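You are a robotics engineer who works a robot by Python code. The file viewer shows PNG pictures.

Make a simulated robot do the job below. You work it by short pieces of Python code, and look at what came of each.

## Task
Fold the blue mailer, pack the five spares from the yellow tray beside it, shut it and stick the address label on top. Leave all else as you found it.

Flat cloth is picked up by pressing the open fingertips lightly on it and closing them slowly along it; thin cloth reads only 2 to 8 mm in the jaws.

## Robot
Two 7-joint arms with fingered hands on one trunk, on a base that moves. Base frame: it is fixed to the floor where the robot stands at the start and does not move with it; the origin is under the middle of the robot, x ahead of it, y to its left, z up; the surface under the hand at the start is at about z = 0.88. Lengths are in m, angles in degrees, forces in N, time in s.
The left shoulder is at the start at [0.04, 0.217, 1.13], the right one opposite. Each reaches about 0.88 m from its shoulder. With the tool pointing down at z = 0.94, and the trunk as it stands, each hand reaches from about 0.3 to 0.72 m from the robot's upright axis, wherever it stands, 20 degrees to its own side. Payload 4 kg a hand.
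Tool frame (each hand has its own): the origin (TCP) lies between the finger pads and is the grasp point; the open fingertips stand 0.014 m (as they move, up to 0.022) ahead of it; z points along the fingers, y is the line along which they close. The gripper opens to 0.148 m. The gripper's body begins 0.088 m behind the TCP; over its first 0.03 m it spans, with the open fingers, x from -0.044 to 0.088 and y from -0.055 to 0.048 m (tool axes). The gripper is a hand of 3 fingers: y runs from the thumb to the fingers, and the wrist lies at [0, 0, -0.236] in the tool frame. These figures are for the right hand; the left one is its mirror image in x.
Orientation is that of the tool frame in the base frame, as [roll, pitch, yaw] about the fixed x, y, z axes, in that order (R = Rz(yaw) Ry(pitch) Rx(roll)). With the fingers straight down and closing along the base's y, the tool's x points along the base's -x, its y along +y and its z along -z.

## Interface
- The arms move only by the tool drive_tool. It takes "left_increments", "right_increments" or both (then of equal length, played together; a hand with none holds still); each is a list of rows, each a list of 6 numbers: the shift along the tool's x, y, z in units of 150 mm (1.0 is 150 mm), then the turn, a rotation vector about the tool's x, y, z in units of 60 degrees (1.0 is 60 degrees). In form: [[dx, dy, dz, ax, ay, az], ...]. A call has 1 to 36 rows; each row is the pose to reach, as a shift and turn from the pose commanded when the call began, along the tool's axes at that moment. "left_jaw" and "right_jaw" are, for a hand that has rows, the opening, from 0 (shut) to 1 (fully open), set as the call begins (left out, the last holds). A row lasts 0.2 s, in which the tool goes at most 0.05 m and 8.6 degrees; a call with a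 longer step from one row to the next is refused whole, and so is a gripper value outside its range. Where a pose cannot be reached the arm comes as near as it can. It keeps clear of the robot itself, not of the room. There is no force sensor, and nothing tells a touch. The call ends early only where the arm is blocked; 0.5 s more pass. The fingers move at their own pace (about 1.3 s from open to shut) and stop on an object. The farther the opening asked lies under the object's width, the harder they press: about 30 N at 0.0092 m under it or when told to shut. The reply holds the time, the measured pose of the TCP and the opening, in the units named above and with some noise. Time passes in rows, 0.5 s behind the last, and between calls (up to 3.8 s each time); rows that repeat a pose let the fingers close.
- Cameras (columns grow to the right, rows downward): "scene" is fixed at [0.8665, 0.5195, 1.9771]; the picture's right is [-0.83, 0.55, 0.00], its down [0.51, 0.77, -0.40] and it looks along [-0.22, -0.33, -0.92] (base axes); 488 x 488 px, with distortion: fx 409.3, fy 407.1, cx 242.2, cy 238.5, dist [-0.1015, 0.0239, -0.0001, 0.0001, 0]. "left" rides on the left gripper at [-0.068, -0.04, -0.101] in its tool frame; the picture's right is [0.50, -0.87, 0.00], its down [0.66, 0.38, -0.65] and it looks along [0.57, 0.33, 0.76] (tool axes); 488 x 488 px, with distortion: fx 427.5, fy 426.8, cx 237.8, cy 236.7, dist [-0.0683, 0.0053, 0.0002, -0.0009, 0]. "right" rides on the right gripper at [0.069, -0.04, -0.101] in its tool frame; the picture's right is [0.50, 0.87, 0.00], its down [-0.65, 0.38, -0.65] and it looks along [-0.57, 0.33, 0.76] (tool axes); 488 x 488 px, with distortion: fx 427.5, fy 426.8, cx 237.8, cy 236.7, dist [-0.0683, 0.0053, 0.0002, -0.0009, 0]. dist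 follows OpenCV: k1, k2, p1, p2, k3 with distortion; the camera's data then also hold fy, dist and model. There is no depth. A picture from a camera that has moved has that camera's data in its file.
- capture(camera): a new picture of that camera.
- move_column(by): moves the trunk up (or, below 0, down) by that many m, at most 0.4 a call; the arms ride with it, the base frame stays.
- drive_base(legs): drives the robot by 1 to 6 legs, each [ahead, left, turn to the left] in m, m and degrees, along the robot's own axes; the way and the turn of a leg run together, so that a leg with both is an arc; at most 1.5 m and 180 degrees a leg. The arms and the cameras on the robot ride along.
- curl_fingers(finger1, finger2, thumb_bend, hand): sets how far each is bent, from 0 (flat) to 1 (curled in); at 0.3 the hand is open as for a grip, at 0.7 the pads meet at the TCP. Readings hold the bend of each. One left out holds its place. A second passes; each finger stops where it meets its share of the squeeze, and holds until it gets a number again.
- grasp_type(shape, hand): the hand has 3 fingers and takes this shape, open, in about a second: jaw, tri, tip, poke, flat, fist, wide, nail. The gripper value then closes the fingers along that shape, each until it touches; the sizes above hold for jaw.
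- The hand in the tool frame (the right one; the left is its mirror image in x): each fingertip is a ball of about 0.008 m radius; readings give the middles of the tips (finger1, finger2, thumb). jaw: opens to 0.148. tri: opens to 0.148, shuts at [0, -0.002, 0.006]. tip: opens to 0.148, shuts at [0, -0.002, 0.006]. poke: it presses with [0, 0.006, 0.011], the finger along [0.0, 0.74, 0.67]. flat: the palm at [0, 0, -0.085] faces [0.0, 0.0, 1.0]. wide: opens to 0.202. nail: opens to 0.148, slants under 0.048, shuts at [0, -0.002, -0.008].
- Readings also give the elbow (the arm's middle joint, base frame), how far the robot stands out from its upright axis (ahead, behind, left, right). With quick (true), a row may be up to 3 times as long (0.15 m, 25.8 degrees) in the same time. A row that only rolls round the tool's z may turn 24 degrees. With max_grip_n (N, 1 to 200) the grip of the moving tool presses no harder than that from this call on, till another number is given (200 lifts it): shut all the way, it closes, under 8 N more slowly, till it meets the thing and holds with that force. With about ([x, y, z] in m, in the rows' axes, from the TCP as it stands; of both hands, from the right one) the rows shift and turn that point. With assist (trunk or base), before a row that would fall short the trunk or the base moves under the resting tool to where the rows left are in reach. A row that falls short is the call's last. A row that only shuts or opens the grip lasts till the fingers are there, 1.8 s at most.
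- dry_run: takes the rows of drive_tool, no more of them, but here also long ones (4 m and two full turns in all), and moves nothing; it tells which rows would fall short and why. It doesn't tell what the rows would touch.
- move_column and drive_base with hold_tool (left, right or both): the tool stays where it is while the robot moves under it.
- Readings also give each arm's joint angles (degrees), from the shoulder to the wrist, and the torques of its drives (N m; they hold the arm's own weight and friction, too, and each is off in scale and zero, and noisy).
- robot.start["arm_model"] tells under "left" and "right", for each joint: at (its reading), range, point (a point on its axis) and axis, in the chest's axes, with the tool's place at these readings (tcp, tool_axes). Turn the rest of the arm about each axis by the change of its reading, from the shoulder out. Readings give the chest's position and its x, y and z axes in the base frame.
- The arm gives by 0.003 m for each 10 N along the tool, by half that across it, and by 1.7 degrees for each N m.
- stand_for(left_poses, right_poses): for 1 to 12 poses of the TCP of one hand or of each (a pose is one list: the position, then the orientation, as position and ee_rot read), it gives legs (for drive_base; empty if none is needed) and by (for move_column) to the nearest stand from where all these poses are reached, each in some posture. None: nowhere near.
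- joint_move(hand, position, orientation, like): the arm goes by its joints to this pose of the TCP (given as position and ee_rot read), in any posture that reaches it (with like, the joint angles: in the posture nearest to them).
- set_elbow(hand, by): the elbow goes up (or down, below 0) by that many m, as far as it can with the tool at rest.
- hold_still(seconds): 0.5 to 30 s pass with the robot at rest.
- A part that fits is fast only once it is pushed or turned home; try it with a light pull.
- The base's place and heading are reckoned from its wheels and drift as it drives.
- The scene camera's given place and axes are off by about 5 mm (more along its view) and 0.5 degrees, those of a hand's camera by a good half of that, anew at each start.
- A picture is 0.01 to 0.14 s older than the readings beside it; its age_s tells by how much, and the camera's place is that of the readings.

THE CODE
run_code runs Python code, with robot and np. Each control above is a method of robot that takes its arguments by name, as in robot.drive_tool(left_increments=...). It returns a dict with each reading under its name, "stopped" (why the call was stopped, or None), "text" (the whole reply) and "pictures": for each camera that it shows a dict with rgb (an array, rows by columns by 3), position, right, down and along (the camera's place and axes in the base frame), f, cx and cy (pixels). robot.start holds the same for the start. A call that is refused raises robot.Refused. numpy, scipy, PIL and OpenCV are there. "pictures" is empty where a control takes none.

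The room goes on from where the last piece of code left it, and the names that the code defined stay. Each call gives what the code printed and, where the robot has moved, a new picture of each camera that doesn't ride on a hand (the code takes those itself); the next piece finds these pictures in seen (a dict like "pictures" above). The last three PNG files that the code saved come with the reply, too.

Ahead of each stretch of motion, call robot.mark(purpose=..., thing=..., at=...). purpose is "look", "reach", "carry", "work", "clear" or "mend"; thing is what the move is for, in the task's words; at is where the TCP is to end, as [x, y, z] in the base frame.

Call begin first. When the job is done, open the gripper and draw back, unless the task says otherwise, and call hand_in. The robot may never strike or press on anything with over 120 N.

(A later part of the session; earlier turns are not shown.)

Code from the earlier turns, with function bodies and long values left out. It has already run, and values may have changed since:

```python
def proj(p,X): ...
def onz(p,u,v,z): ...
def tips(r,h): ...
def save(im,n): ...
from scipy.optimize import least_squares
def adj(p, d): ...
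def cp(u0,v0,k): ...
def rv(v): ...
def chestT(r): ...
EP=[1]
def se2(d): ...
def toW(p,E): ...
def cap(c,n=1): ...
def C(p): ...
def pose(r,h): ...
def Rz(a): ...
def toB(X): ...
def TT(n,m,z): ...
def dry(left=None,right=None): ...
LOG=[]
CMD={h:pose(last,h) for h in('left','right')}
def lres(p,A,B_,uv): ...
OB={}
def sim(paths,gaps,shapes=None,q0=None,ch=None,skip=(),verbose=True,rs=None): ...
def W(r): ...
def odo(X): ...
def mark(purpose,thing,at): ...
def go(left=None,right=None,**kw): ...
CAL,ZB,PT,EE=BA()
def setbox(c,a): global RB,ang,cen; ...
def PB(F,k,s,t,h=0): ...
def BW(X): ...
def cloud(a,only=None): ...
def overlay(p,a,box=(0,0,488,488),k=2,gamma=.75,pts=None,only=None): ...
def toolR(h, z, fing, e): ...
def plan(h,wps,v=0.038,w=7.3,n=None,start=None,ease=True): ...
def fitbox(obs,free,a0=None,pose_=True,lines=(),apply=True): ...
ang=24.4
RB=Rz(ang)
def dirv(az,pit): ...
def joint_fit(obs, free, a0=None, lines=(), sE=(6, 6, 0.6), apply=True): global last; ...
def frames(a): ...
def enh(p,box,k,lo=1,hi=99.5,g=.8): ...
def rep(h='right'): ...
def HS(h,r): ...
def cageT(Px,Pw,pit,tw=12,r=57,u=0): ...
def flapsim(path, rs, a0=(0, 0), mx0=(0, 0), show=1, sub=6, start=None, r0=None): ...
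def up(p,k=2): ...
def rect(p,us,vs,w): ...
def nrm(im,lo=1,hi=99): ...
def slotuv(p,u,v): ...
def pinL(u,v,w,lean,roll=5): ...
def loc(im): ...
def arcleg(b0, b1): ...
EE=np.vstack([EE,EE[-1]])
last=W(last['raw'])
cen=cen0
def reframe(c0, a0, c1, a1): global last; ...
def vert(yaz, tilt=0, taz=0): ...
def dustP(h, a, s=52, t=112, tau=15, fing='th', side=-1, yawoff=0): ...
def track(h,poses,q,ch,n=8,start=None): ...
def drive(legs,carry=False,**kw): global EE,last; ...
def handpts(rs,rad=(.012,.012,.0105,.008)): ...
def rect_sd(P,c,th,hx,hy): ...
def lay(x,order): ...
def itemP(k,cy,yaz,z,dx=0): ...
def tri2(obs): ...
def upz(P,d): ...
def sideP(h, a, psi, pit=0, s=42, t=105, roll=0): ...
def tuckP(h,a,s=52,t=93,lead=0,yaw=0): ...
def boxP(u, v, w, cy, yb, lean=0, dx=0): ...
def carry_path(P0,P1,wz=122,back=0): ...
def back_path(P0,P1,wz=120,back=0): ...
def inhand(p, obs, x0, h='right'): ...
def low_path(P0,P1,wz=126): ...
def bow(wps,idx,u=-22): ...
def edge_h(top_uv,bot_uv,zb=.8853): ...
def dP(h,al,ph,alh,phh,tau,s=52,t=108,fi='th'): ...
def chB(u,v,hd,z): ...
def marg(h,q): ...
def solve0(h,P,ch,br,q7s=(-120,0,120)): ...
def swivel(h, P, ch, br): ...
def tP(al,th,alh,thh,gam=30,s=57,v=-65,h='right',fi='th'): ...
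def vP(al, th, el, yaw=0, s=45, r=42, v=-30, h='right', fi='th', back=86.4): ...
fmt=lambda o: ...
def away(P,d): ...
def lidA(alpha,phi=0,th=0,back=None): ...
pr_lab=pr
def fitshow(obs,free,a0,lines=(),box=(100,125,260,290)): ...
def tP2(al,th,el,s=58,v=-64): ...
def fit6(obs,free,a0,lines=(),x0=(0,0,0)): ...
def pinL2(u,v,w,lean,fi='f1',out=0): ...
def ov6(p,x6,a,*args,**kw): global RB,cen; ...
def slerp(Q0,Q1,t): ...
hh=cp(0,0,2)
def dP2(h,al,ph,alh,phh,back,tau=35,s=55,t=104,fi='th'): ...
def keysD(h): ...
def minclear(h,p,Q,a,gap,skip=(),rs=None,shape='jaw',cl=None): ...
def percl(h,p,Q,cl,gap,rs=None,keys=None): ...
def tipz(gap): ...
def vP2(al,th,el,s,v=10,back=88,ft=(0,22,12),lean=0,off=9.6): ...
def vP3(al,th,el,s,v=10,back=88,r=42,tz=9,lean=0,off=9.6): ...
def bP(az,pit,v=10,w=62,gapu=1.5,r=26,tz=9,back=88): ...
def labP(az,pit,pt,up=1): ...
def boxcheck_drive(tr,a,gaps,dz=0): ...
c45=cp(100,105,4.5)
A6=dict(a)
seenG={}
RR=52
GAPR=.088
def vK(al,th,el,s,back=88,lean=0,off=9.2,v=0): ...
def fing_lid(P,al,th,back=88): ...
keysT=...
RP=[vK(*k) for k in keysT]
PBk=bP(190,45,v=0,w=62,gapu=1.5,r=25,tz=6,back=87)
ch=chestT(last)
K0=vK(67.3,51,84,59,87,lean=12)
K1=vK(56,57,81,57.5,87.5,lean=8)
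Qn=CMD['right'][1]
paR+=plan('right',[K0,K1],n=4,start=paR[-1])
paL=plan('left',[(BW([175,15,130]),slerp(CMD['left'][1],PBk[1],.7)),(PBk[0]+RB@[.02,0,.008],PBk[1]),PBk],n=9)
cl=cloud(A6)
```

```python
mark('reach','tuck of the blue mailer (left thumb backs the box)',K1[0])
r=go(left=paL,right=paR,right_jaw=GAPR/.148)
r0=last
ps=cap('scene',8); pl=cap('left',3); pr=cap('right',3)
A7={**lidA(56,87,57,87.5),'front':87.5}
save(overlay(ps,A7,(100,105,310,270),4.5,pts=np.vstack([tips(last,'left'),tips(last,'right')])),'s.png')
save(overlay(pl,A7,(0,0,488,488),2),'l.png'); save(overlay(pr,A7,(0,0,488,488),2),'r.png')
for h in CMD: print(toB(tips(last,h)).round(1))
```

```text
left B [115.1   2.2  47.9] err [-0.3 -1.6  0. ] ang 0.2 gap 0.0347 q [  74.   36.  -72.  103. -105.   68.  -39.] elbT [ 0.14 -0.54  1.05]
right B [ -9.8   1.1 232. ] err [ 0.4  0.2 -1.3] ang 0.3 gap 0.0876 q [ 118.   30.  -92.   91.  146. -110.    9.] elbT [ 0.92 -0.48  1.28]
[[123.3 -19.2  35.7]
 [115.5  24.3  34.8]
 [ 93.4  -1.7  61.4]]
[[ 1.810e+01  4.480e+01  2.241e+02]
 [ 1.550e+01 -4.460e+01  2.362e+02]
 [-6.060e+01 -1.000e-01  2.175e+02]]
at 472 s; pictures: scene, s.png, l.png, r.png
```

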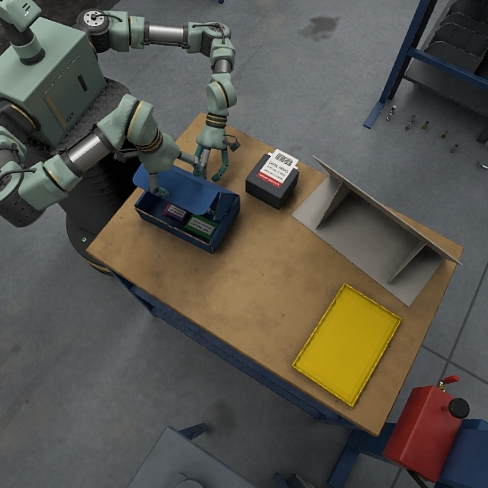

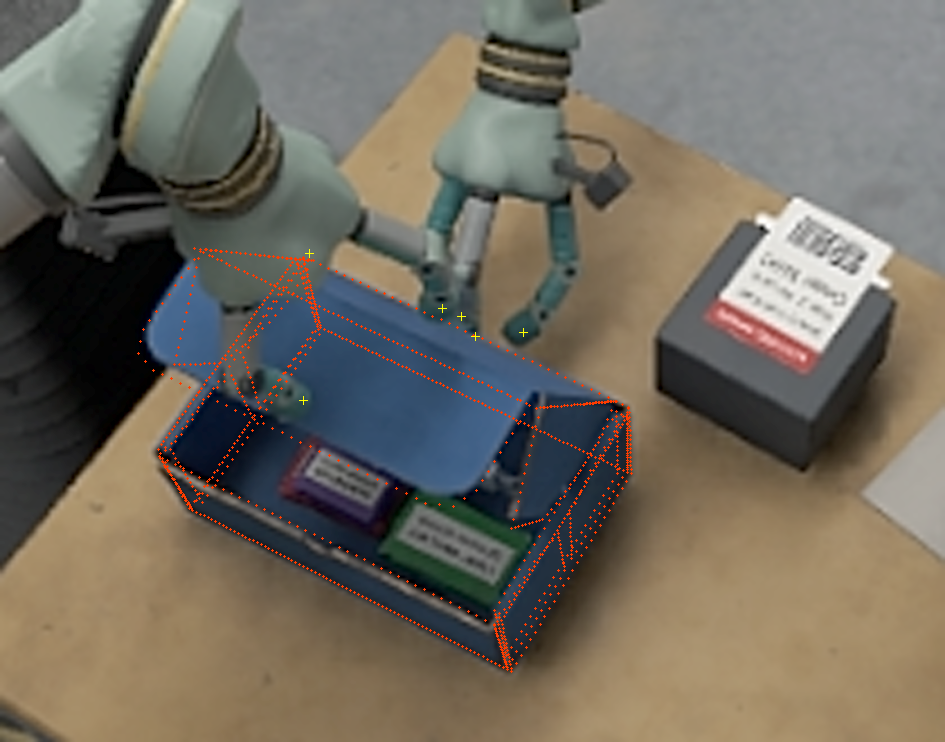

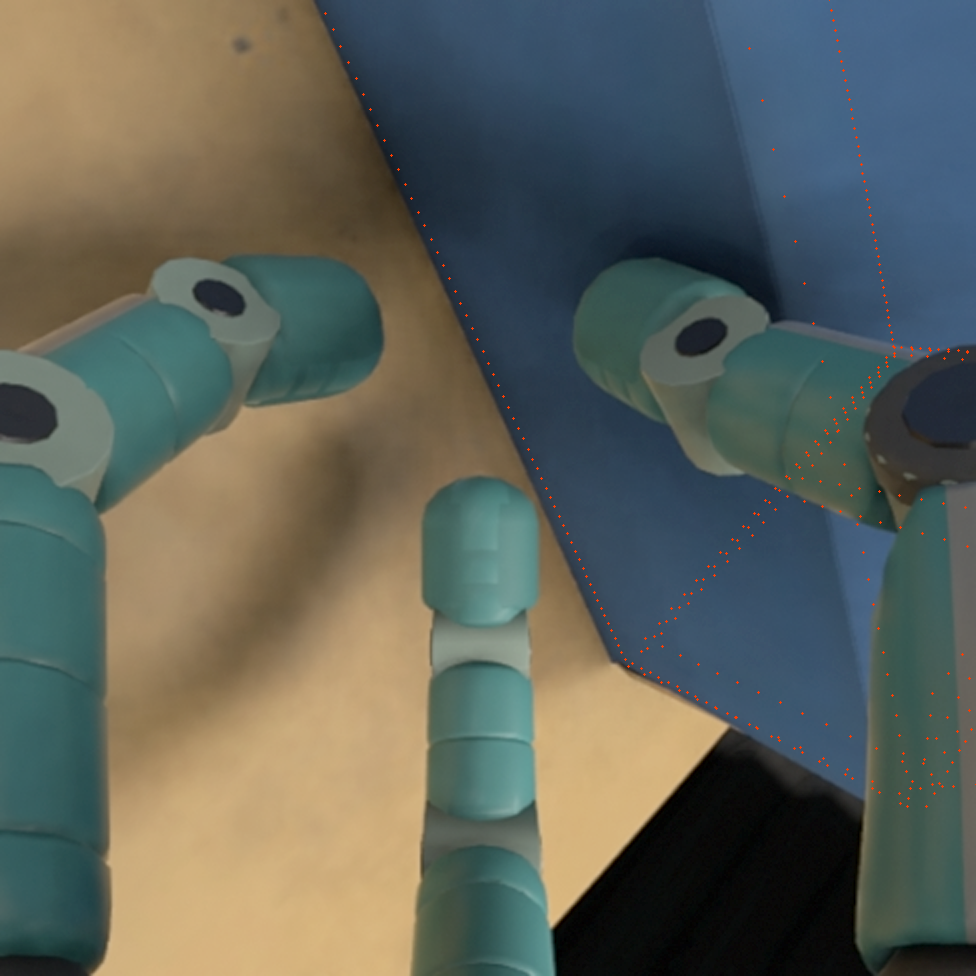

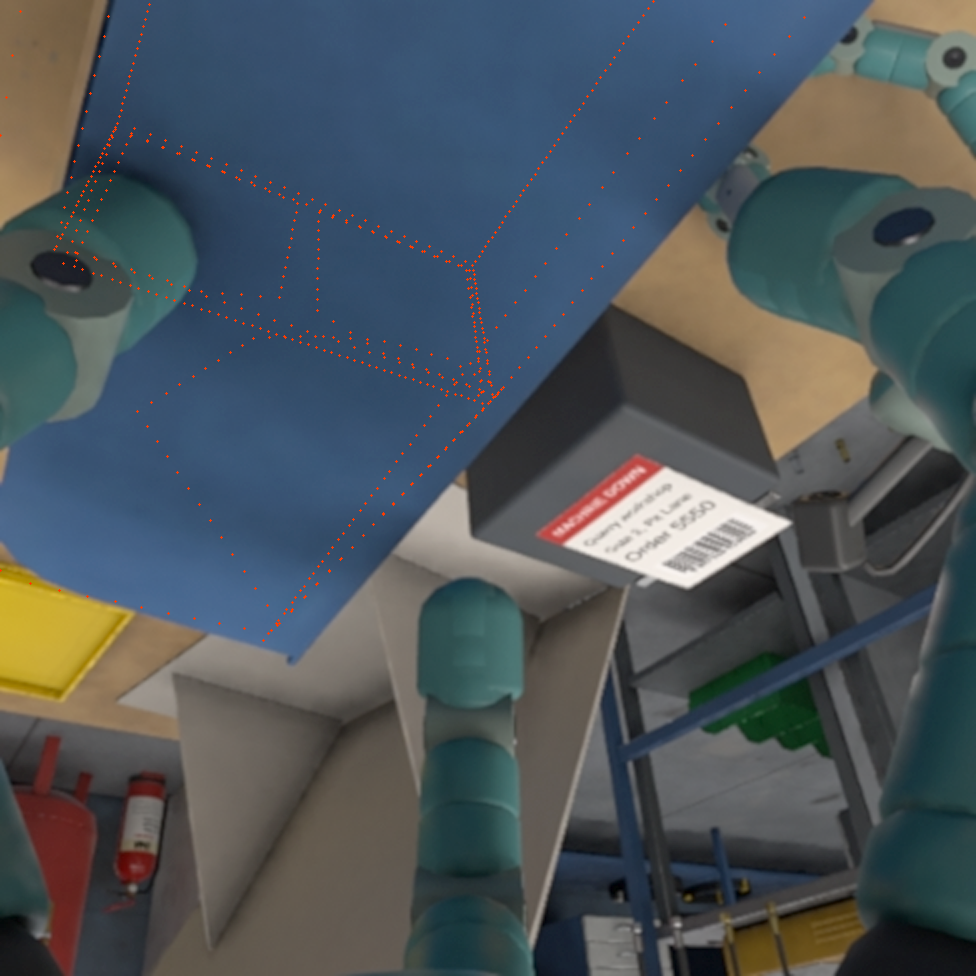

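```python
obs=[('front',82.5,120,ps,c45(158,455)),('base',-79.5,123,ps,c45(191,511)),('base',-79.5,-123,ps,c45(508,669)),('front',82.5,-120,ps,c45(495,626)),('lid',154,-112,ps,c45(538,393)),('base',79.5,-123,ps,c45(631,474)),('dustR',74,122,ps,c45(513,515)),
('lid',154,-112,pr,hh(290,660)),('base',79.5,123,pl,hh(614,661))]
lines=[('tuck',(77,88),(77,-88),ps,c45(180,372)),('tuck',(77,88),(77,-88),ps,c45(420,483)),('tuck',(77,88),(77,-88),pr,hh(108,0)),('tuck',(77,88),(77,-88),pr,hh(66,180)),('lid',(154,112),(154,-112),pr,hh(866,0)),('lid',(154,112),(154,-112),pr,hh(600,310)),
('base',(79.5,112),(79.5,-112),pl,hh(315,0)),('lid',(0,112),(0,-112),pl,hh(708,0)),('lid',(0,112),(0,-112),pl,hh(862,690))]
a=joint_fit(obs,['back','lid','tuck'],a0=A7,lines=lines,sE=(2,2,.2),apply=False); print(180-a['back']-a['lid'])
def thumb_on(a):
    o,e1,e2,n=frames(a)['tuck']; x=toB(tips(last,'right')[2])-o; print('thumb s %.1f off %.1f'%(x@e1,x@n))
    o,e1,e2,n=frames(a)['back']; x=toB(tips(last,'left')[2])-o; print('left thumb s %.1f off %.1f'%(x@e1,x@n))
thumb_on(a)
a2=fitbox([o for o in obs if o[3] is not pl],['lid','tuck'],a0=A7,lines=[l for l in lines if l[3] is pr],pose_=False,apply=False); thumb_on(a2)
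save(overlay(pr,a,(0,0,488,360),2),'r.png')
```

```text
res [ 0.   0.  -0.7 -1.5  0.4  0.9 -1.3 -0.1  1.4  0.  -0.1  0.4  0.7  0.8
  0.4  0.1  0.5  0.7  2.2 -0.1  0.7  0.3 -0.7 -1.   0.4 -0.2 -1.2] shift [0.2 0.3] turn -0.53 drift [-1.   2.4] 0.11 {'back': 85.1, 'lid': 36.8, 'tuck': 60.3}
58.098728036504056
thumb s 65.6 off -6.1
left thumb s 62.3 off -8.6
res [ 0.   0.4 -0.4 -0.7  0.6  0.6 -0.6 -0.1  1.2 -0.7 -0.1  0.1  0.4  0.3
  2.3  3.   0.1 -0.1 -1.3 -0.9] shift B [0. 0.] turn -0.16 {'lid': np.float64(32.7), 'tuck': np.float64(66.3)}
thumb s 65.7 off -8.5
left thumb s 61.9 off -11.2
at 472 s; pictures: r.png
```

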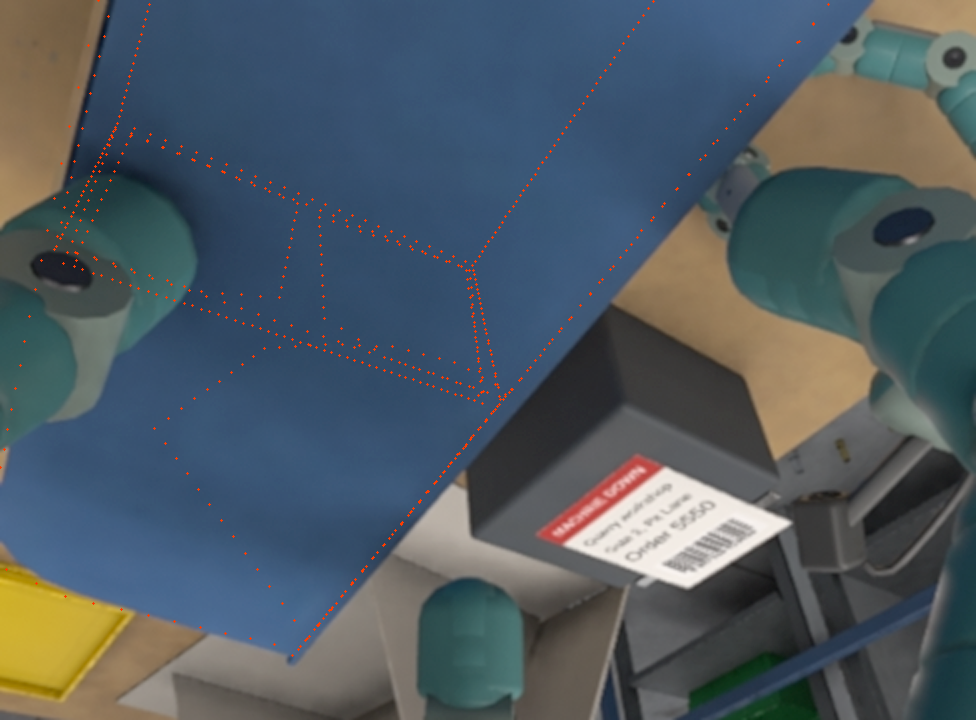

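```python
def fitc(obs,lines,free,a0,contacts=(),apply=False,sP=(3,3,.5),sE=(1.5,1.5,.15)):
    global last
    c_,an=cen.copy(),ang; e0=EE[EP[0]].copy(); o=np.array(odo(cen)); Rz0,t0=se2(e0)
    def getE(x):
        th=e0[2]+np.radians(x[5]); t=c_+[x[3]/1000,x[4]/1000,0]-rv([0,0,th])@o; return np.array([t[0],t[1],th])
    def mk(x): a=dict(a0); a.update({k:x[6+i] for i,k in enumerate(free)}); return a
    def f(x):
        F=frames(mk(x)); Rq=Rz(an+x[2]); cc=c_+[x[0]/1000,x[1]/1000,0]; w=lambda k,s,t: cc+Rq@PB(F,k,s,t,-.8)/1000; E=getE(x); R1,t1=se2(E)
        Cx=lambda p: C(p) if p['cam']=='scene' else toW(adj(p,CAL[p['cam']]),E); sg=lambda p: .6 if p['cam']=='scene' else 4
        r=[(proj(Cx(p),w(k,s,t))-uv)/sg(p) for k,s,t,p,uv in obs]+[[lres(Cx(p),w(k,*a_),w(k,*b_),uv)/sg(p)] for k,a_,b_,p,uv in lines]
        for k,X in contacts:
            Y=(R1@Rz0.T@(X-t0)+t1-cc)@Rq*1000; r.append([((Y-F[k][0])@F[k][3]+9.5)/1.])
        return np.concatenate(r+[x[:3]/sP,x[3:6]/sE,(x[6:]-[a0.get(k,0) for k in free])*.02])
    s=least_squares(f,[0]*6+[a0.get(k,0) for k in free],loss='soft_l1'); a=mk(s.x); n=2*len(obs)+len(lines)+len(contacts)
    print('res',f(s.x)[:n].round(1),'shift',(RB.T@[s.x[0],s.x[1],0]).round(1)[:2],'turn %.2f'%s.x[2],'drift',(RB.T@[s.x[3],s.x[4],0]).round(1)[:2],'%.2f'%s.x[5],{k:round(float(a[k]),1) for k in free},'alpha %.1f'%(180-a['back']-a['lid']))
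    if apply:
        E=getE(s.x); R1,t1=se2(E)
        for h in CMD: CMD[h]=(R1@Rz0.T@(CMD[h][0]-t0)+t1,R1@Rz0.T@CMD[h][1])
        EE[EP[0]]=E; last=W(last['raw']); setbox(c_+[s.x[0]/1000,s.x[1]/1000,0],an+s.x[2])
    return a
a=fitc(obs,lines,['back','lid','tuck'],A7,[('tuck',tips(last,'right')[2]),('back',tips(last,'left')[2])],apply=True); thumb_on(a)
keysT=[(56,80,84,61.5,85,4),(52,95,85,56.5,85,1),(49,104,86,52.5,85,0),(38,104,76,52,85,0),(24,104,62,52,85,0)]
RP=[vK(*k) for k in keysT]; print(toB(CMD['right'][0]).round(0))
for k,P in zip(keysT,RP):
    a_=lidA(k[0],88,k[1],k[4]); F=frames(a_)
    print(k,toB(P[0]).round(0),'fingers(t,gap)',fing_lid(P,k[0],k[1],k[4]),'tip',PB(F,'tuck',77,0,-.8).round(0)[[0,2]],percl('right',*P,cloud(a_),GAPR))
for q,e,P_ in track('right',RP,np.array(last['right_joint angles'],float),ch,start=CMD['right']): print(q.round(0),'%.4f'%e)
```

```text
res [-0.1  0.5 -0.8 -1.4  0.8  0.8 -1.1 -0.4  1.7 -0.5 -0.2  0.1  0.8  0.7
  0.6  0.1  1.   0.7  1.4 -0.8  0.3  0.2 -0.8 -0.7  0.2 -1.1 -1.7  0.1
  0.7] shift [0.2 0.4] turn -0.20 drift [-0.7  0.8] 0.04 {'back': 86.1, 'lid': 35.3, 'tuck': 64.4} alpha 58.6
box T [ 0.631  -0.3146  0.8821] yaw T -176.10
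thumb s 65.9 off -9.4
left thumb s 62.1 off -8.8
[-11.   1. 233.]
(56, 80, 84, 61.5, 85, 4) [ -8.   0. 206.] fingers(t,gap) (np.float64(137.1), np.float64(0.3)) tip [-70. 180.] {'lid:f2': 2, 'lid:f1': 0, 'tuck:th': 0}
(52, 95, 85, 56.5, 85, 1) [ -4.   0. 183.] fingers(t,gap) (np.float64(115.8), np.float64(-1.3)) tip [-65. 153.] {'lid:f2': 0, 'lid:f1': -1, 'tuck:th': 0}
(49, 104, 86, 52.5, 85, 0) [ -0.  -0. 171.] fingers(t,gap) (np.float64(103.3), np.float64(-0.5)) tip [-59. 137.] {'lid:f2': 0, 'lid:f1': 0, 'tuck:th': 0}
(38, 104, 76, 52, 85, 0) [-15.   0. 153.] fingers(t,gap) (np.float64(102.3), np.float64(-0.8)) tip [-67. 108.] {'lid:f2': 0, 'lid:f1': 0, 'tuck:th': 0}
(24, 104, 62, 52, 85, 0) [-29.   0. 126.] fingers(t,gap) (np.float64(102.3), np.float64(-0.8)) tip [-68.  70.] {'lid:f2': 0, 'lid:f1': 0, 'tuck:th': 0}
[ 114.   27.  -92.   87.  147. -113.   10.] 0.0000
[ 111.   26.  -92.   86.  148. -115.   10.] 0.0000
[ 109.   25.  -92.   85.  147. -116.   11.] 0.0000
[ 102.   33.  -84.   90.  143. -109.    6.] 0.0000
[  90.   41.  -74.   93.  138. -100.   -4.] 0.0000
at 472 s; pictures: none, as the robot has not moved
```

```python
keysT=[(56,80,82,61.5,85.5,4),(52,95,82.5,56.5,85,1),(48.5,104,85,52.5,85,0)]
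paR=plan('right',[vK(*k) for k in keysT],n=7)
mark('work','tuck of the blue mailer (fold it under the lid)',paR[-1][0])
r=go(right=paR)
ps=cap('scene',8); pl=cap('left',3); pr=cap('right',3)
A8={**lidA(48.5,88,104,85),'front':87.5}
save(overlay(ps,A8,(120,145,260,260),6.8,pts=np.vstack([tips(last,'left'),tips(last,'right')])),'s.png')
save(overlay(pl,A8,(0,0,488,488),2),'l.png'); save(overlay(pr,A8,(0,0,488,488),2),'r.png')
for h in CMD: rep(h)
thumb_on(A8)
```

```text
right B [ -0.9  -0.3 172.6] err [ 0.4 -0.3  1.6] ang 0.5 gap 0.0852 q [ 112.   26.  -96.   86.  148. -111.    8.] elbT [ 0.89 -0.46  1.26]
[[123.0, -18.1, 35.4], [115.0, 25.2, 34.5], [93.0, -0.8, 61.1]] [0.61, 0.61, 0.61] F [0.4 0.3 0.7] other [ -0.9  -0.3 172.6] []
[[24.8, 41.0, 170.2], [24.3, -41.0, 168.3], [-54.5, 0.1, 162.3]] [0.48, 0.49, 0.46] F [-0.7  0.3  2.3] other [114.7   3.2  47.6] []
thumb s 52.1 off -11.8
left thumb s 62.0 off -8.1
at 474 s; pictures: scene, s.png, l.png, r.png
```

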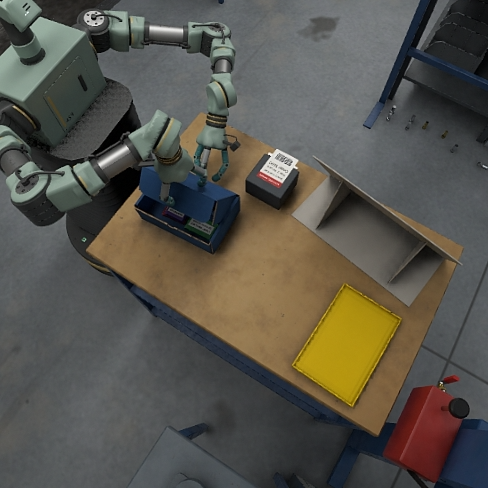

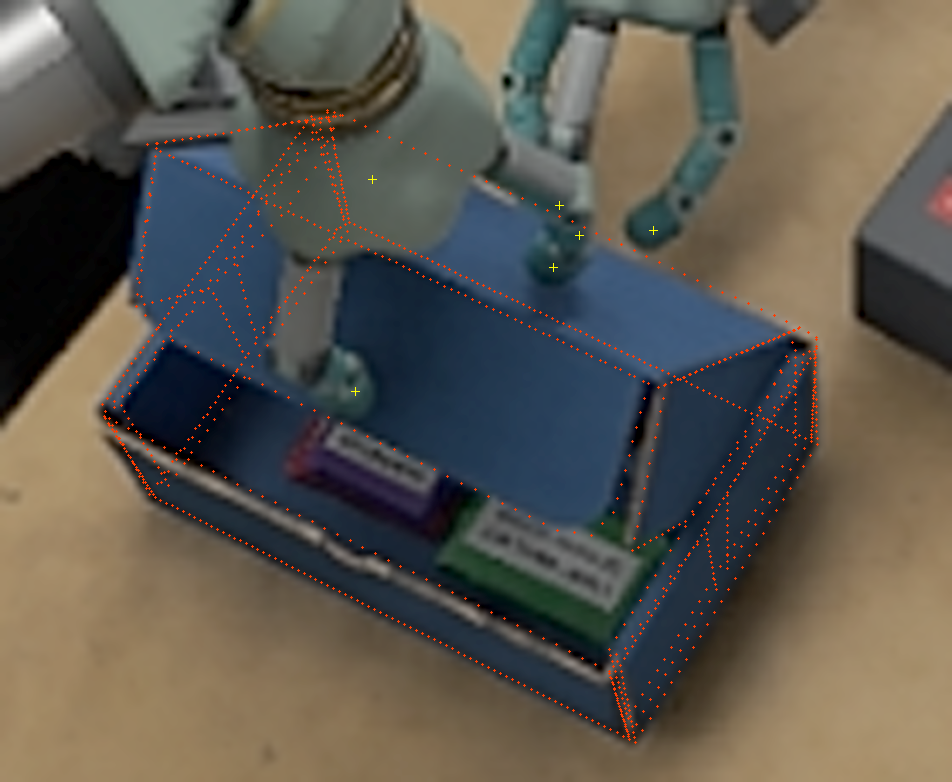

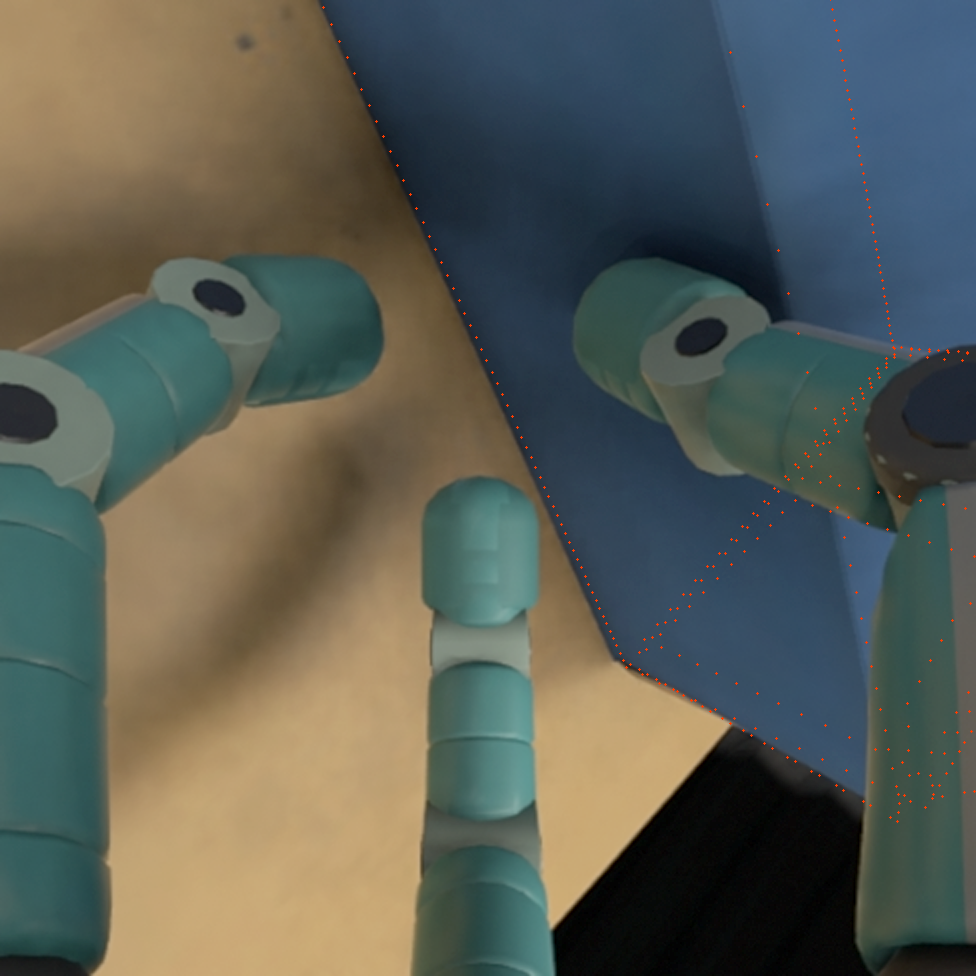

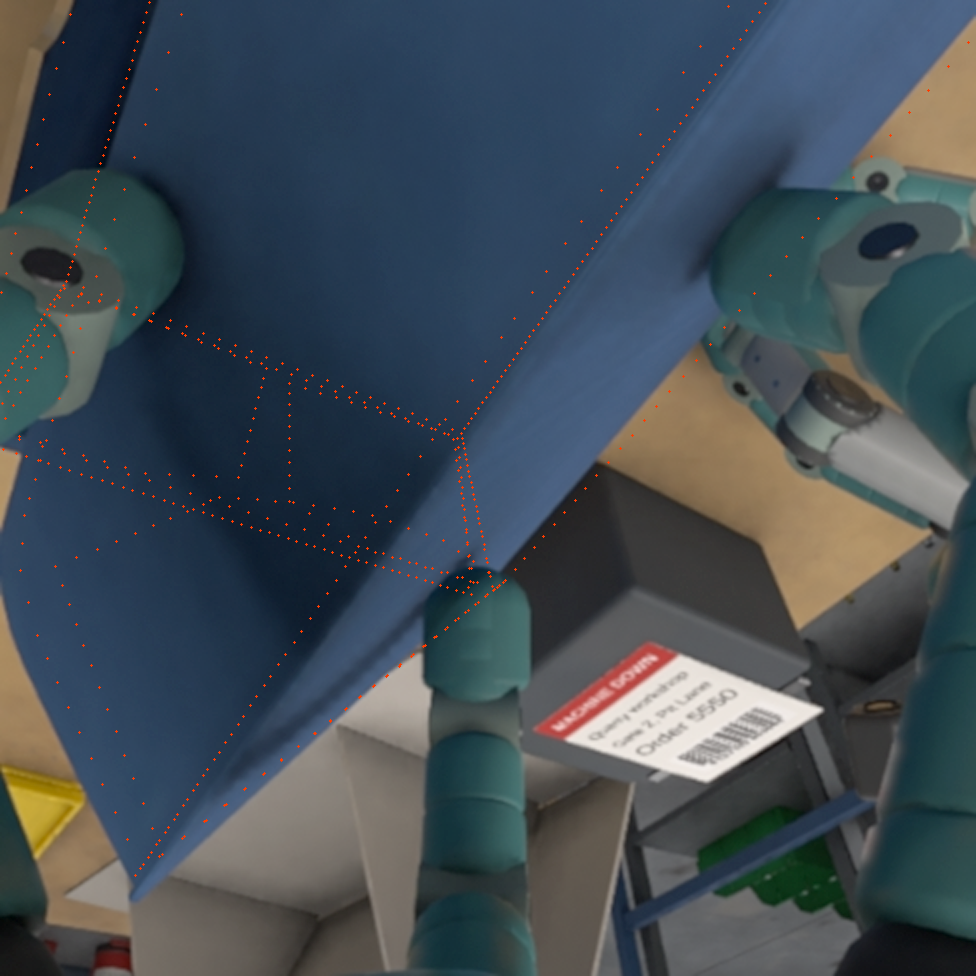

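```python
c68=cp(120,145,6.8)
obs=[('front',82.5,120,ps,c68(103,418)),('base',-79.5,123,ps,c68(152,498)),('base',-79.5,-123,ps,c68(630,740)),('front',82.5,-120,ps,c68(608,678)),('lid',154,-112,ps,c68(660,382)),('lid',154,112,ps,c68(152,146)),('base',79.5,-123,ps,c68(818,447)),('dustR',74,122,ps,c68(632,545)),
('lid',154,-112,pr,hh(134,897)),('base',79.5,123,pl,hh(615,660))]
lines=[('tuck',(77,88),(77,-88),ps,c68(190,350)),('tuck',(77,88),(77,-88),ps,c68(500,508)),('tuck',(77,88),(77,-88),pr,hh(158,0)),('tuck',(77,88),(77,-88),pr,hh(106,165)),('lid',(154,112),(154,-112),pr,hh(775,0)),('lid',(154,112),(154,-112),pr,hh(445,460)),
('base',(79.5,112),(79.5,-112),pl,hh(319,0)),('lid',(0,112),(0,-112),pl,hh(714,0)),('lid',(0,112),(0,-112),pl,hh(865,690)),('front',(82.5,120),(82.5,-120),pr,hh(33,60)),('front',(82.5,120),(82.5,-120),pr,hh(3,195)),('lid',(0,112),(0,-112),pr,hh(976,15)),('lid',(0,112),(0,-112),pr,hh(600,455))]
tR=tips(last,'right')
a=fitc(obs,lines,['back','lid','tuck','front'],A8,[('tuck',tR[2]),('back',tips(last,'left')[2]),('lid',tR[0]),('lid',tR[1])],apply=True); thumb_on(a); A9=dict(a)
F=frames(a); H=F['lid'][0]; tip=PB(F,'tuck',77,0,-1.75); ft=PB(F,'front',82.5,0,0)
print('hinge',H.round(1),'tip radius %.1f'%np.linalg.norm(tip-H),'front top radius %.1f'%np.linalg.norm(ft-H),ft.round(1))
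```

```text
res [-0.3  0.7 -0.4 -0.8  1.3  1.1 -0.6  0.   0.3  0.1 -0.3 -2.2  0.   0.
  0.4  1.3  0.3 -0.9  0.8  0.2 -0.1  0.6  0.2  0.2 -0.2 -0.2 -0.2 -1.
 -1.5  0.8  0.6  1.3  1.2  0.7  0.4 -0.5  0.7] shift [-0.3 -0.7] turn -0.23 drift [0.3 0.8] 0.03 {'back': 85.3, 'lid': 45.2, 'tuck': 102.1, 'front': 86.4} alpha 49.5
box T [ 0.6313 -0.3138  0.8821] yaw T -176.33
thumb s 54.6 off -8.8
left thumb s 62.0 off -9.1
hinge [86.3  0.  83.2] tip radius 158.8 front top radius 170.9 [-84.7   0.   82.3]
at 474 s; pictures: none, as the robot has not moved
```

```python
def rotH(P,d,H):
    Rr=RB@rv(np.radians([0,-d,0]))@RB.T; Hw=BW(H); return (Hw+Rr@(P[0]-Hw),Rr@P[1])
P0=CMD['right']; Hh=np.array([85.5,0,83.2])
wps=[rotH(P0,d,Hh) for d in (7,14,21,28)]
for d,P in zip((7,14,21,28),wps):
    a_={**lidA(49.5-d,88,102,85.5),'front':86.4}; print(d,toB(P[0]).round(0),PB(frames(a_),'tuck',77,0,-1.75).round(0),percl('right',*P,cloud(a_),GAPR,rs=[47,47,54]))
paR=plan('right',wps,n=8)
sim({'right':paR},{'right':GAPR})
mark('work','lid of the blue mailer (lead the tuck inside the front wall)',paR[-1][0])
r=go(right=paR)
ps=cap('scene',8); pl=cap('left',3); pr=cap('right',3)
A8={**lidA(22,88,102,85.5),'front':86.4}
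save(overlay(ps,A8,(120,145,260,260),6.8,pts=np.vstack([tips(last,'left'),tips(last,'right')])),'s.png')
save(enh(ps,(120,145,260,260),6.8,g=.65),'s2.png'); save(overlay(pr,A8,(0,0,488,488),2),'r.png')
for h in CMD: rep(h)
thumb_on(A8)
```

```text
7 [-11.   2. 160.] [-68.   0. 122.] {'lid:f2': -3, 'lid:f1': -3, 'tuck:th': -2}
14 [-19.   2. 147.] [-72.   0. 103.] {'lid:f2': -3, 'lid:f1': -3, 'tuck:th': -2}
21 [-26.   2. 134.] [-73.   0.  83.] {'lid:f2': -3, 'lid:f1': -3, 'tuck:th': -2}
28 [-32.   2. 120.] [-72.   0.  64.] {'front:th': 0, 'lid:f2': -3, 'lid:f1': -3, 'tuck:th': -2}
right 8 rows err 0.0000 q [ 90.  44. -76.  95. 139. -93. -10.] elb [ 1.   -0.49  1.13] wr [ 0.79 -0.31  1.2 ]
   
right B [-33.3   0.9 120.9] err [-1.5 -0.6  0.7] ang 0.0 gap 0.0882 q [ 92.  45. -79.  95. 140. -90. -12.] elbT [ 1.   -0.49  1.14]
[[122.7, -16.0, 35.4], [114.5, 27.3, 34.5], [92.6, 1.1, 61.1]] [0.61, 0.61, 0.61] F [2.2 0.4 1.5] other [-33.3   0.9 120.9] []
[[-9.4, 43.6, 130.7], [-8.3, -41.9, 130.3], [-76.5, 0.8, 86.6]] [0.47, 0.47, 0.45] F [-3.9  0.3  0.8] other [114.3   5.3  47.6] []
thumb s 57.0 off -10.0
left thumb s 61.9 off -8.3
at 476 s; pictures: scene, s.png, s2.png, r.png
```

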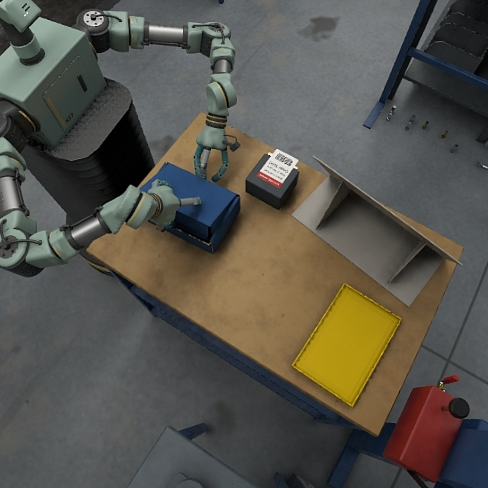

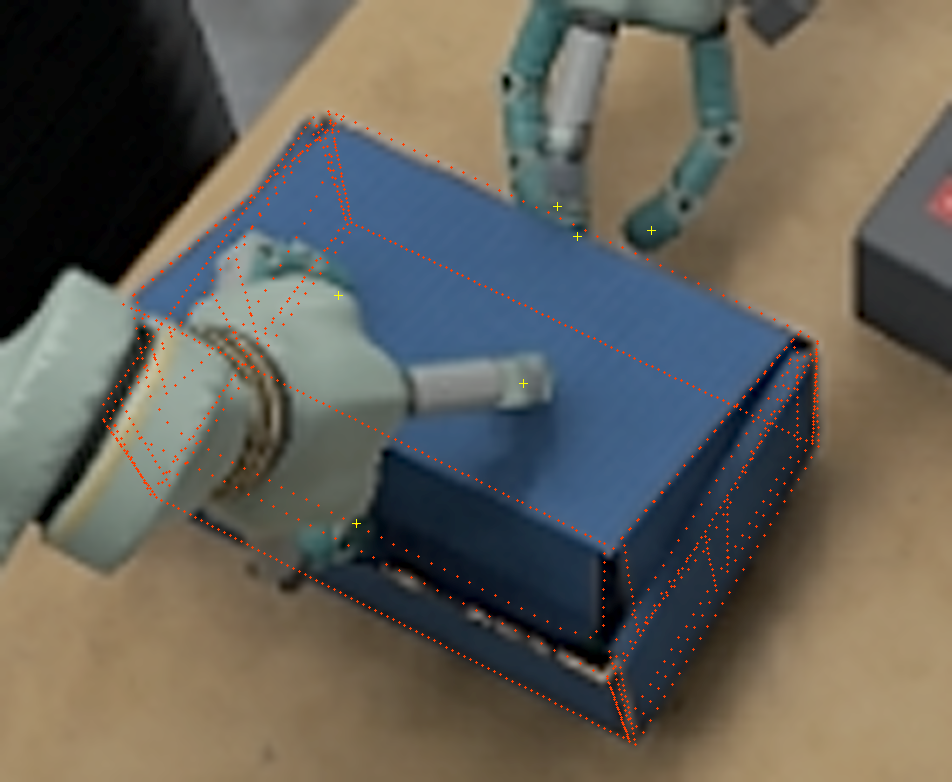

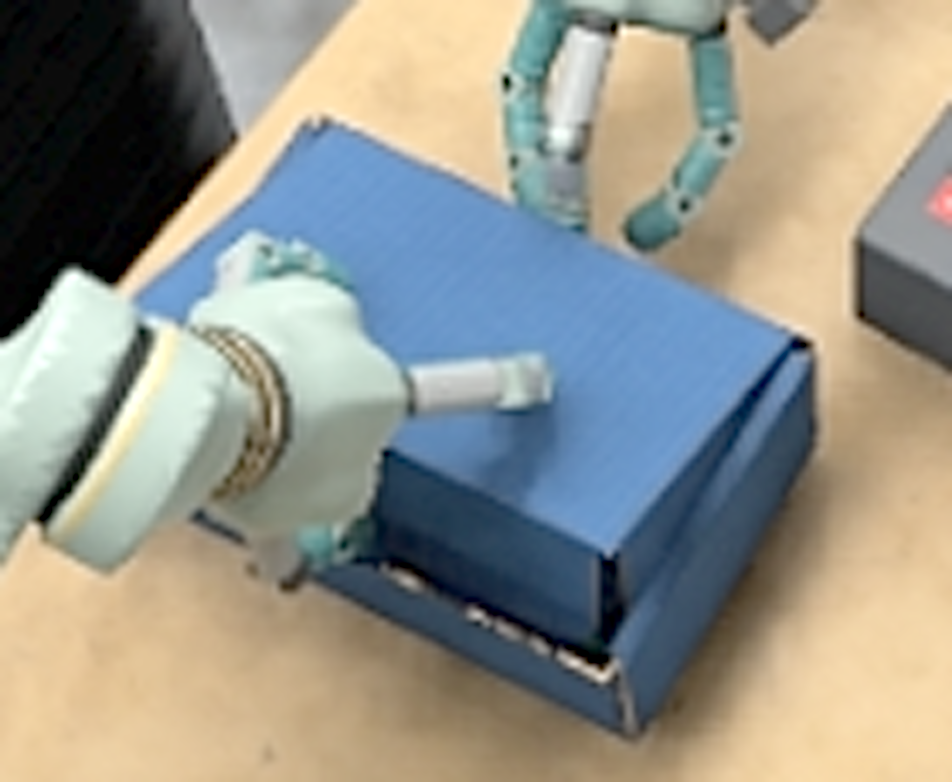

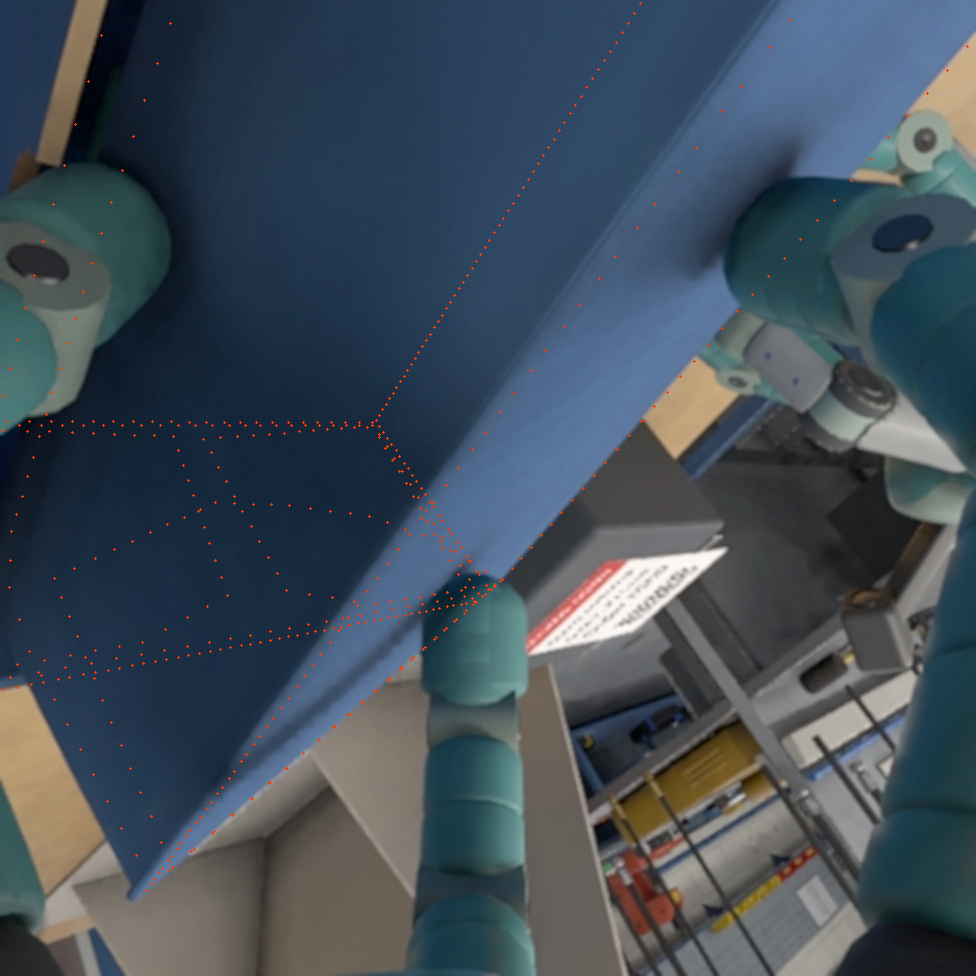

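```python
ps=cap('scene',16); pr=cap('right',6)
save(enh(ps,(240,140,305,212),13,lo=0,hi=100,g=1),'s.png'); save(enh(pr,(250,230,380,345),7,lo=0,hi=100,g=.8),'r.png')
print(OB)
try: save(enh(pr_lab,(0,0,488,488),2),'lab.png')
except Exception as e: print(e)
```

```text
{'easel': <scipy.spatial._ckdtree.cKDTree object at 0x7fa3772d8a50>, 'disp': <scipy.spatial._ckdtree.cKDTree object at 0x7fa377543f40>, 'tray': <scipy.spatial._ckdtree.cKDTree object at 0x7fa3772d8040>}
at 476 s; pictures: s.png, r.png, lab.png
```

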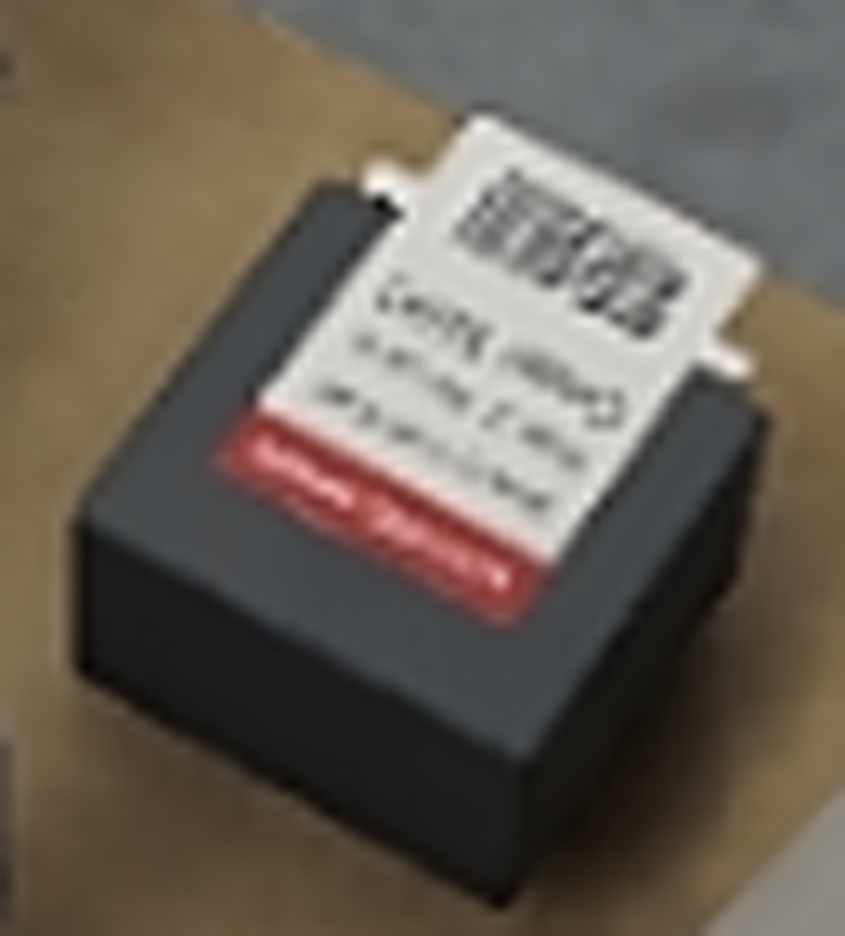

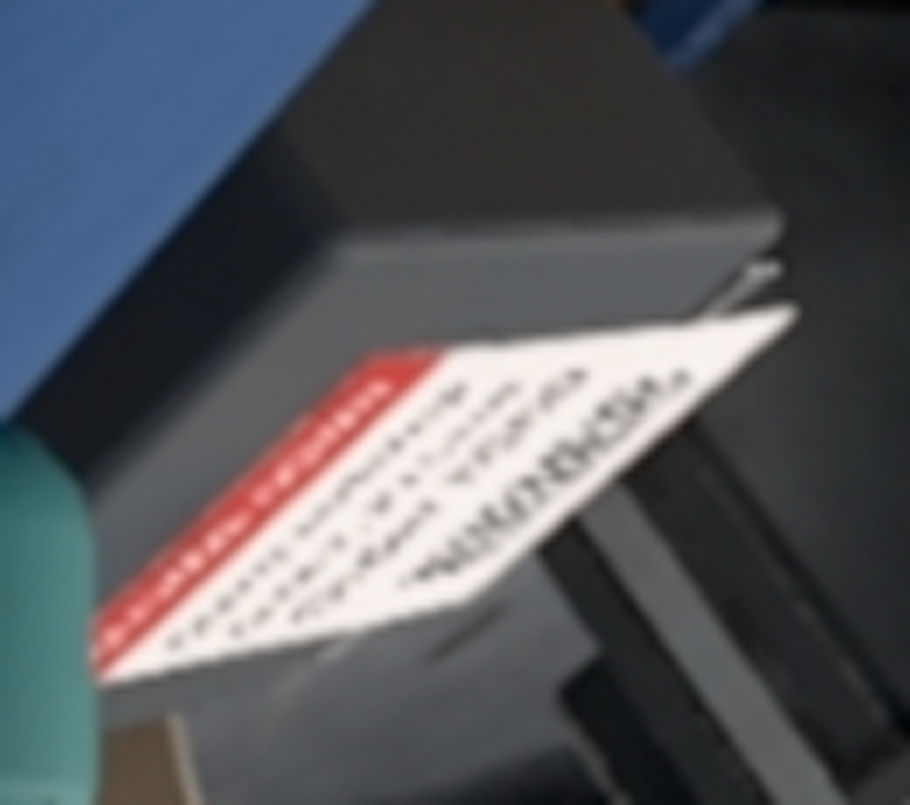

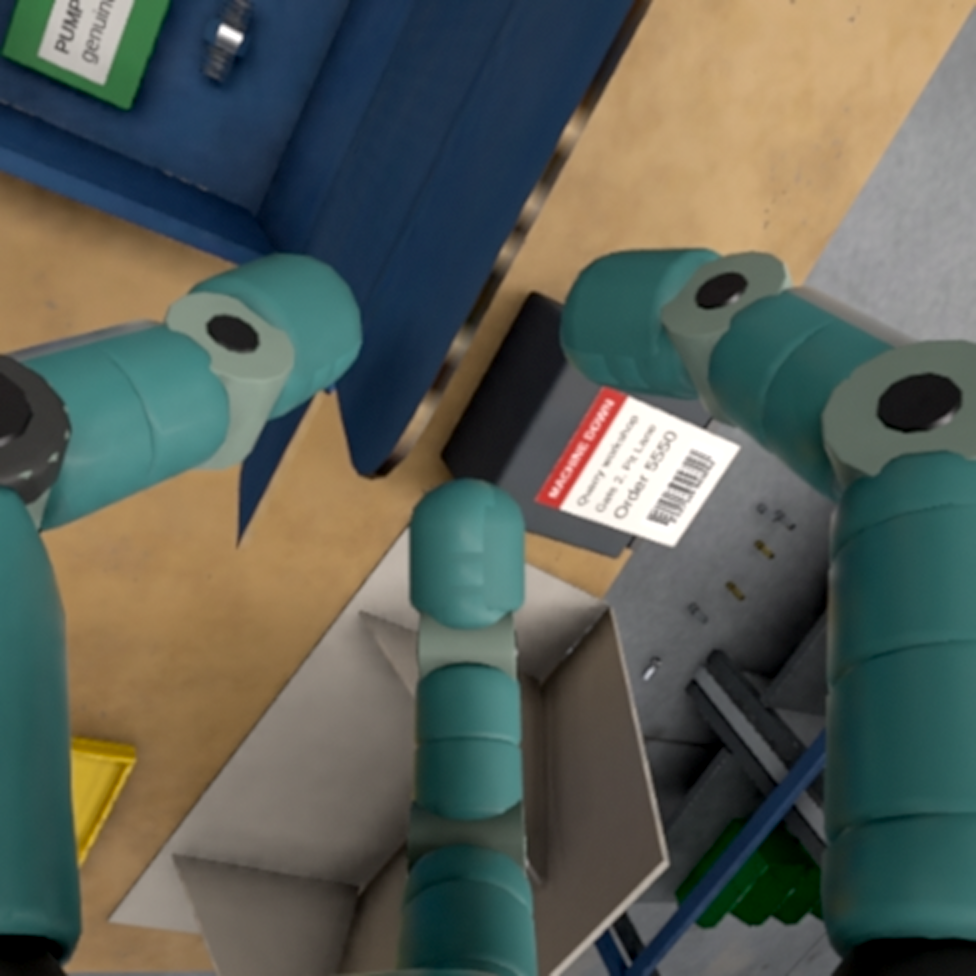

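```python
cS=cp(240,140,13); c7=cp(250,230,7)
LAB={}
for nm_,s_,r_ in (('free near',(476,112),(800,310)),('free far',(762,262),(468,600)),('head near',(216,460),(366,353)),('band near',(257,406),(447,350)),('band far',(552,566),(97,686)),('disp -n near',(328,180),(783,218)),('disp +n near',(78,520),(333,232)),('lip near',(368,165),(778,266))):
    X,e=tri2([(ps,cS(*s_)),(pr,c7(*r_))]); LAB[nm_]=TT(*X); print(nm_,X,toB(TT(*X)).round(1),e)
zl=np.mean([LAB[k][2] for k in('free near','free far','band near','band far')])
for nm_,s_ in(('head far',(508,626)),('disp -n far',(772,410)),('disp +n far',(525,762)),('lip far',(752,368)),('free near',(476,112)),('free far',(762,262)),('head near',(216,460))):
    X=onz(C(ps),*cS(*s_),zl); print(nm_,toB(X).round(1))
```

```text
free near [ 0.3425 -0.1947  0.9566] [ 280.5 -137.4   74.5] [0.2, 0.6]
free far [ 0.3444 -0.1187  0.9571] [ 273.8 -213.1   75. ] [0.4, 1.0]
head near [ 0.4545 -0.196   0.9559] [ 168.9 -128.9   73.8] [0.4, 1.4]
band near [ 0.4377 -0.1957  0.9566] [ 185.6 -130.3   74.5] [0.3, 1.1]
band far [ 0.4389 -0.1194  0.9573] [ 179.5 -206.4   75.2] [0.2, 0.7]
disp -n near [ 0.3747 -0.215   0.9538] [ 249.7 -115.1   71.7] [0.1, 0.2]
disp +n near [ 0.4808 -0.2161  0.9517] [ 143.9 -107.2   69.6] [0.0, 0.0]
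lip near [ 0.3687 -0.2079  0.957 ] [ 255.2 -122.5   74.9] [0.3, 0.8]
head far [ 162.1 -204.2   74.8]
disp -n far [ 240.2 -231.1   74.8]
disp +n far [ 133.4 -222.6   74.8]
lip far [ 248.1 -222.4   74.8]
free near [ 280.9 -136.9   74.8]
free far [ 275.  -212.2   74.8]
head near [ 169.3 -128.3   74.8]
at 476 s; pictures: none, as the robot has not moved
```

```python
obs=[('base',-79.5,-123,ps,c68(636,738)),('front',82.5,-120,ps,c68(615,678)),('lid',154,-112,ps,c68(618,553)),('lid',154,112,ps,c68(130,302)),('base',79.5,-123,ps,c68(818,443)),('lid',0,-112,ps,c68(795,337)),('lid',0,112,ps,c68(328,122)),
('lid',154,-112,pr,hh(132,895))]
lines=[('lid',(154,112),(154,-112),pr,hh(780,0)),('lid',(154,112),(154,-112),pr,hh(445,465)),('front',(82.5,120),(82.5,-120),pr,hh(92,0)),('front',(82.5,120),(82.5,-120),pr,hh(50,160)),('lid',(0,112),(0,-112),pr,hh(976,33)),('lid',(0,112),(0,-112),pr,hh(600,470))]
tR=tips(last,'right')
a=fitc(obs,lines,['back','lid','tuck','front'],A8,[('tuck',tR[2]),('back',tips(last,'left')[2]),('lid',tR[0]),('lid',tR[1])],apply=True); A10=dict(a)
p,Q=pose(last,'right'); fm=(tips(last,'right')[:2].mean(0)-p)@Q; print('finger mid in tool',fm*1000)
o,e1,e2,n=frames(a)['lid']; x=toB(tips(last,'right')[:2].mean(0))-o; t0=x@e1; print('t',t0,x@n); AL=180-a['back']-a['lid']
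zB=RB.T@CMD['right'][1][:,2]; el0=np.degrees(np.arctan2(-zB[2],zB[0])); print(el0)
def fP(al,el,t,back=86,off=9.0,v=1,fmid=np.array([0,.0255,.006])):
    Q=toolR('right',dirv(0,el),'th',dirv(0,el+90)); return BW(PB(frames(lidA(al,88,90,back)),'lid',t,v,-off))-Q@fmid,Q
KP=[(AL-2,el0+11,t0-1.5),(AL-8,el0+23,t0-3),(6,el0+34,t0-4),(-1,el0+40,t0-5)]
wps=[fP(*k) for k in KP]; print(toB(CMD['right'][0]).round(1))
for k,P in zip(KP,wps):
    print(np.round(k,1),toB(P[0]).round(1),'thumb',toB(P[0]+P[1]@[0,-.052,.006]).round(0),percl('right',*P,cloud({**lidA(k[0],88,82+.6*k[0],86),'front':86}),GAPR))
paR=plan('right',wps,n=8); sim({'right':paR},{'right':GAPR})
```

```text
res [ 0.9  0.8 -1.7  0.1 -1.4 -0.3 -2.4  1.9  0.5  0.1  0.7 -1.1  2.7 -0.5
  0.5  0.2  0.1  0.   0.2  0.2 -0.1 -0.2  0.  -0.5 -0.1  0. ] shift [ 1.3 -0.4] turn 0.34 drift [0.3 0.1] 0.00 {'back': 88.1, 'lid': 70.2, 'tuck': 104.1, 'front': 85.2} alpha 21.8
box T [ 0.6299 -0.3136  0.8821] yaw T -176.00
finger mid in tool [-0.15 25.75  5.3 ]
t 103.06359490221445 -9.537051007619338
57.00038139704202
[-32.9   2.2 120.2]
[ 19.8  68.  101.6] [-33.1   1.  122.1] thumb [-79.   1.  97.] {'front:th': 7, 'lid:f2': 0, 'lid:f1': 0, 'tuck:th': 0}
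[ 13.8  80.  100.1] [-35.9   1.  117.3] thumb [-86.   1. 102.] {'lid:f2': 0, 'lid:f1': 0}
[ 6.  91.  99.1] [-37.6   1.  109. ] thumb [-90.   1. 104.] {'lid:f2': 0, 'lid:f1': 0}
[-1.  97.  98.1] [-37.5   1.   99.6] thumb [-90.   1. 100.] {'lid:f2': -1, 'lid:f1': -1}
right 8 rows err 0.0000 q [ 107.   25. -100.   90.  140. -115.   13.] elb [ 0.89 -0.45  1.22] wr [ 0.64 -0.32  1.22]
at 476 s; pictures: none, as the robot has not moved
```

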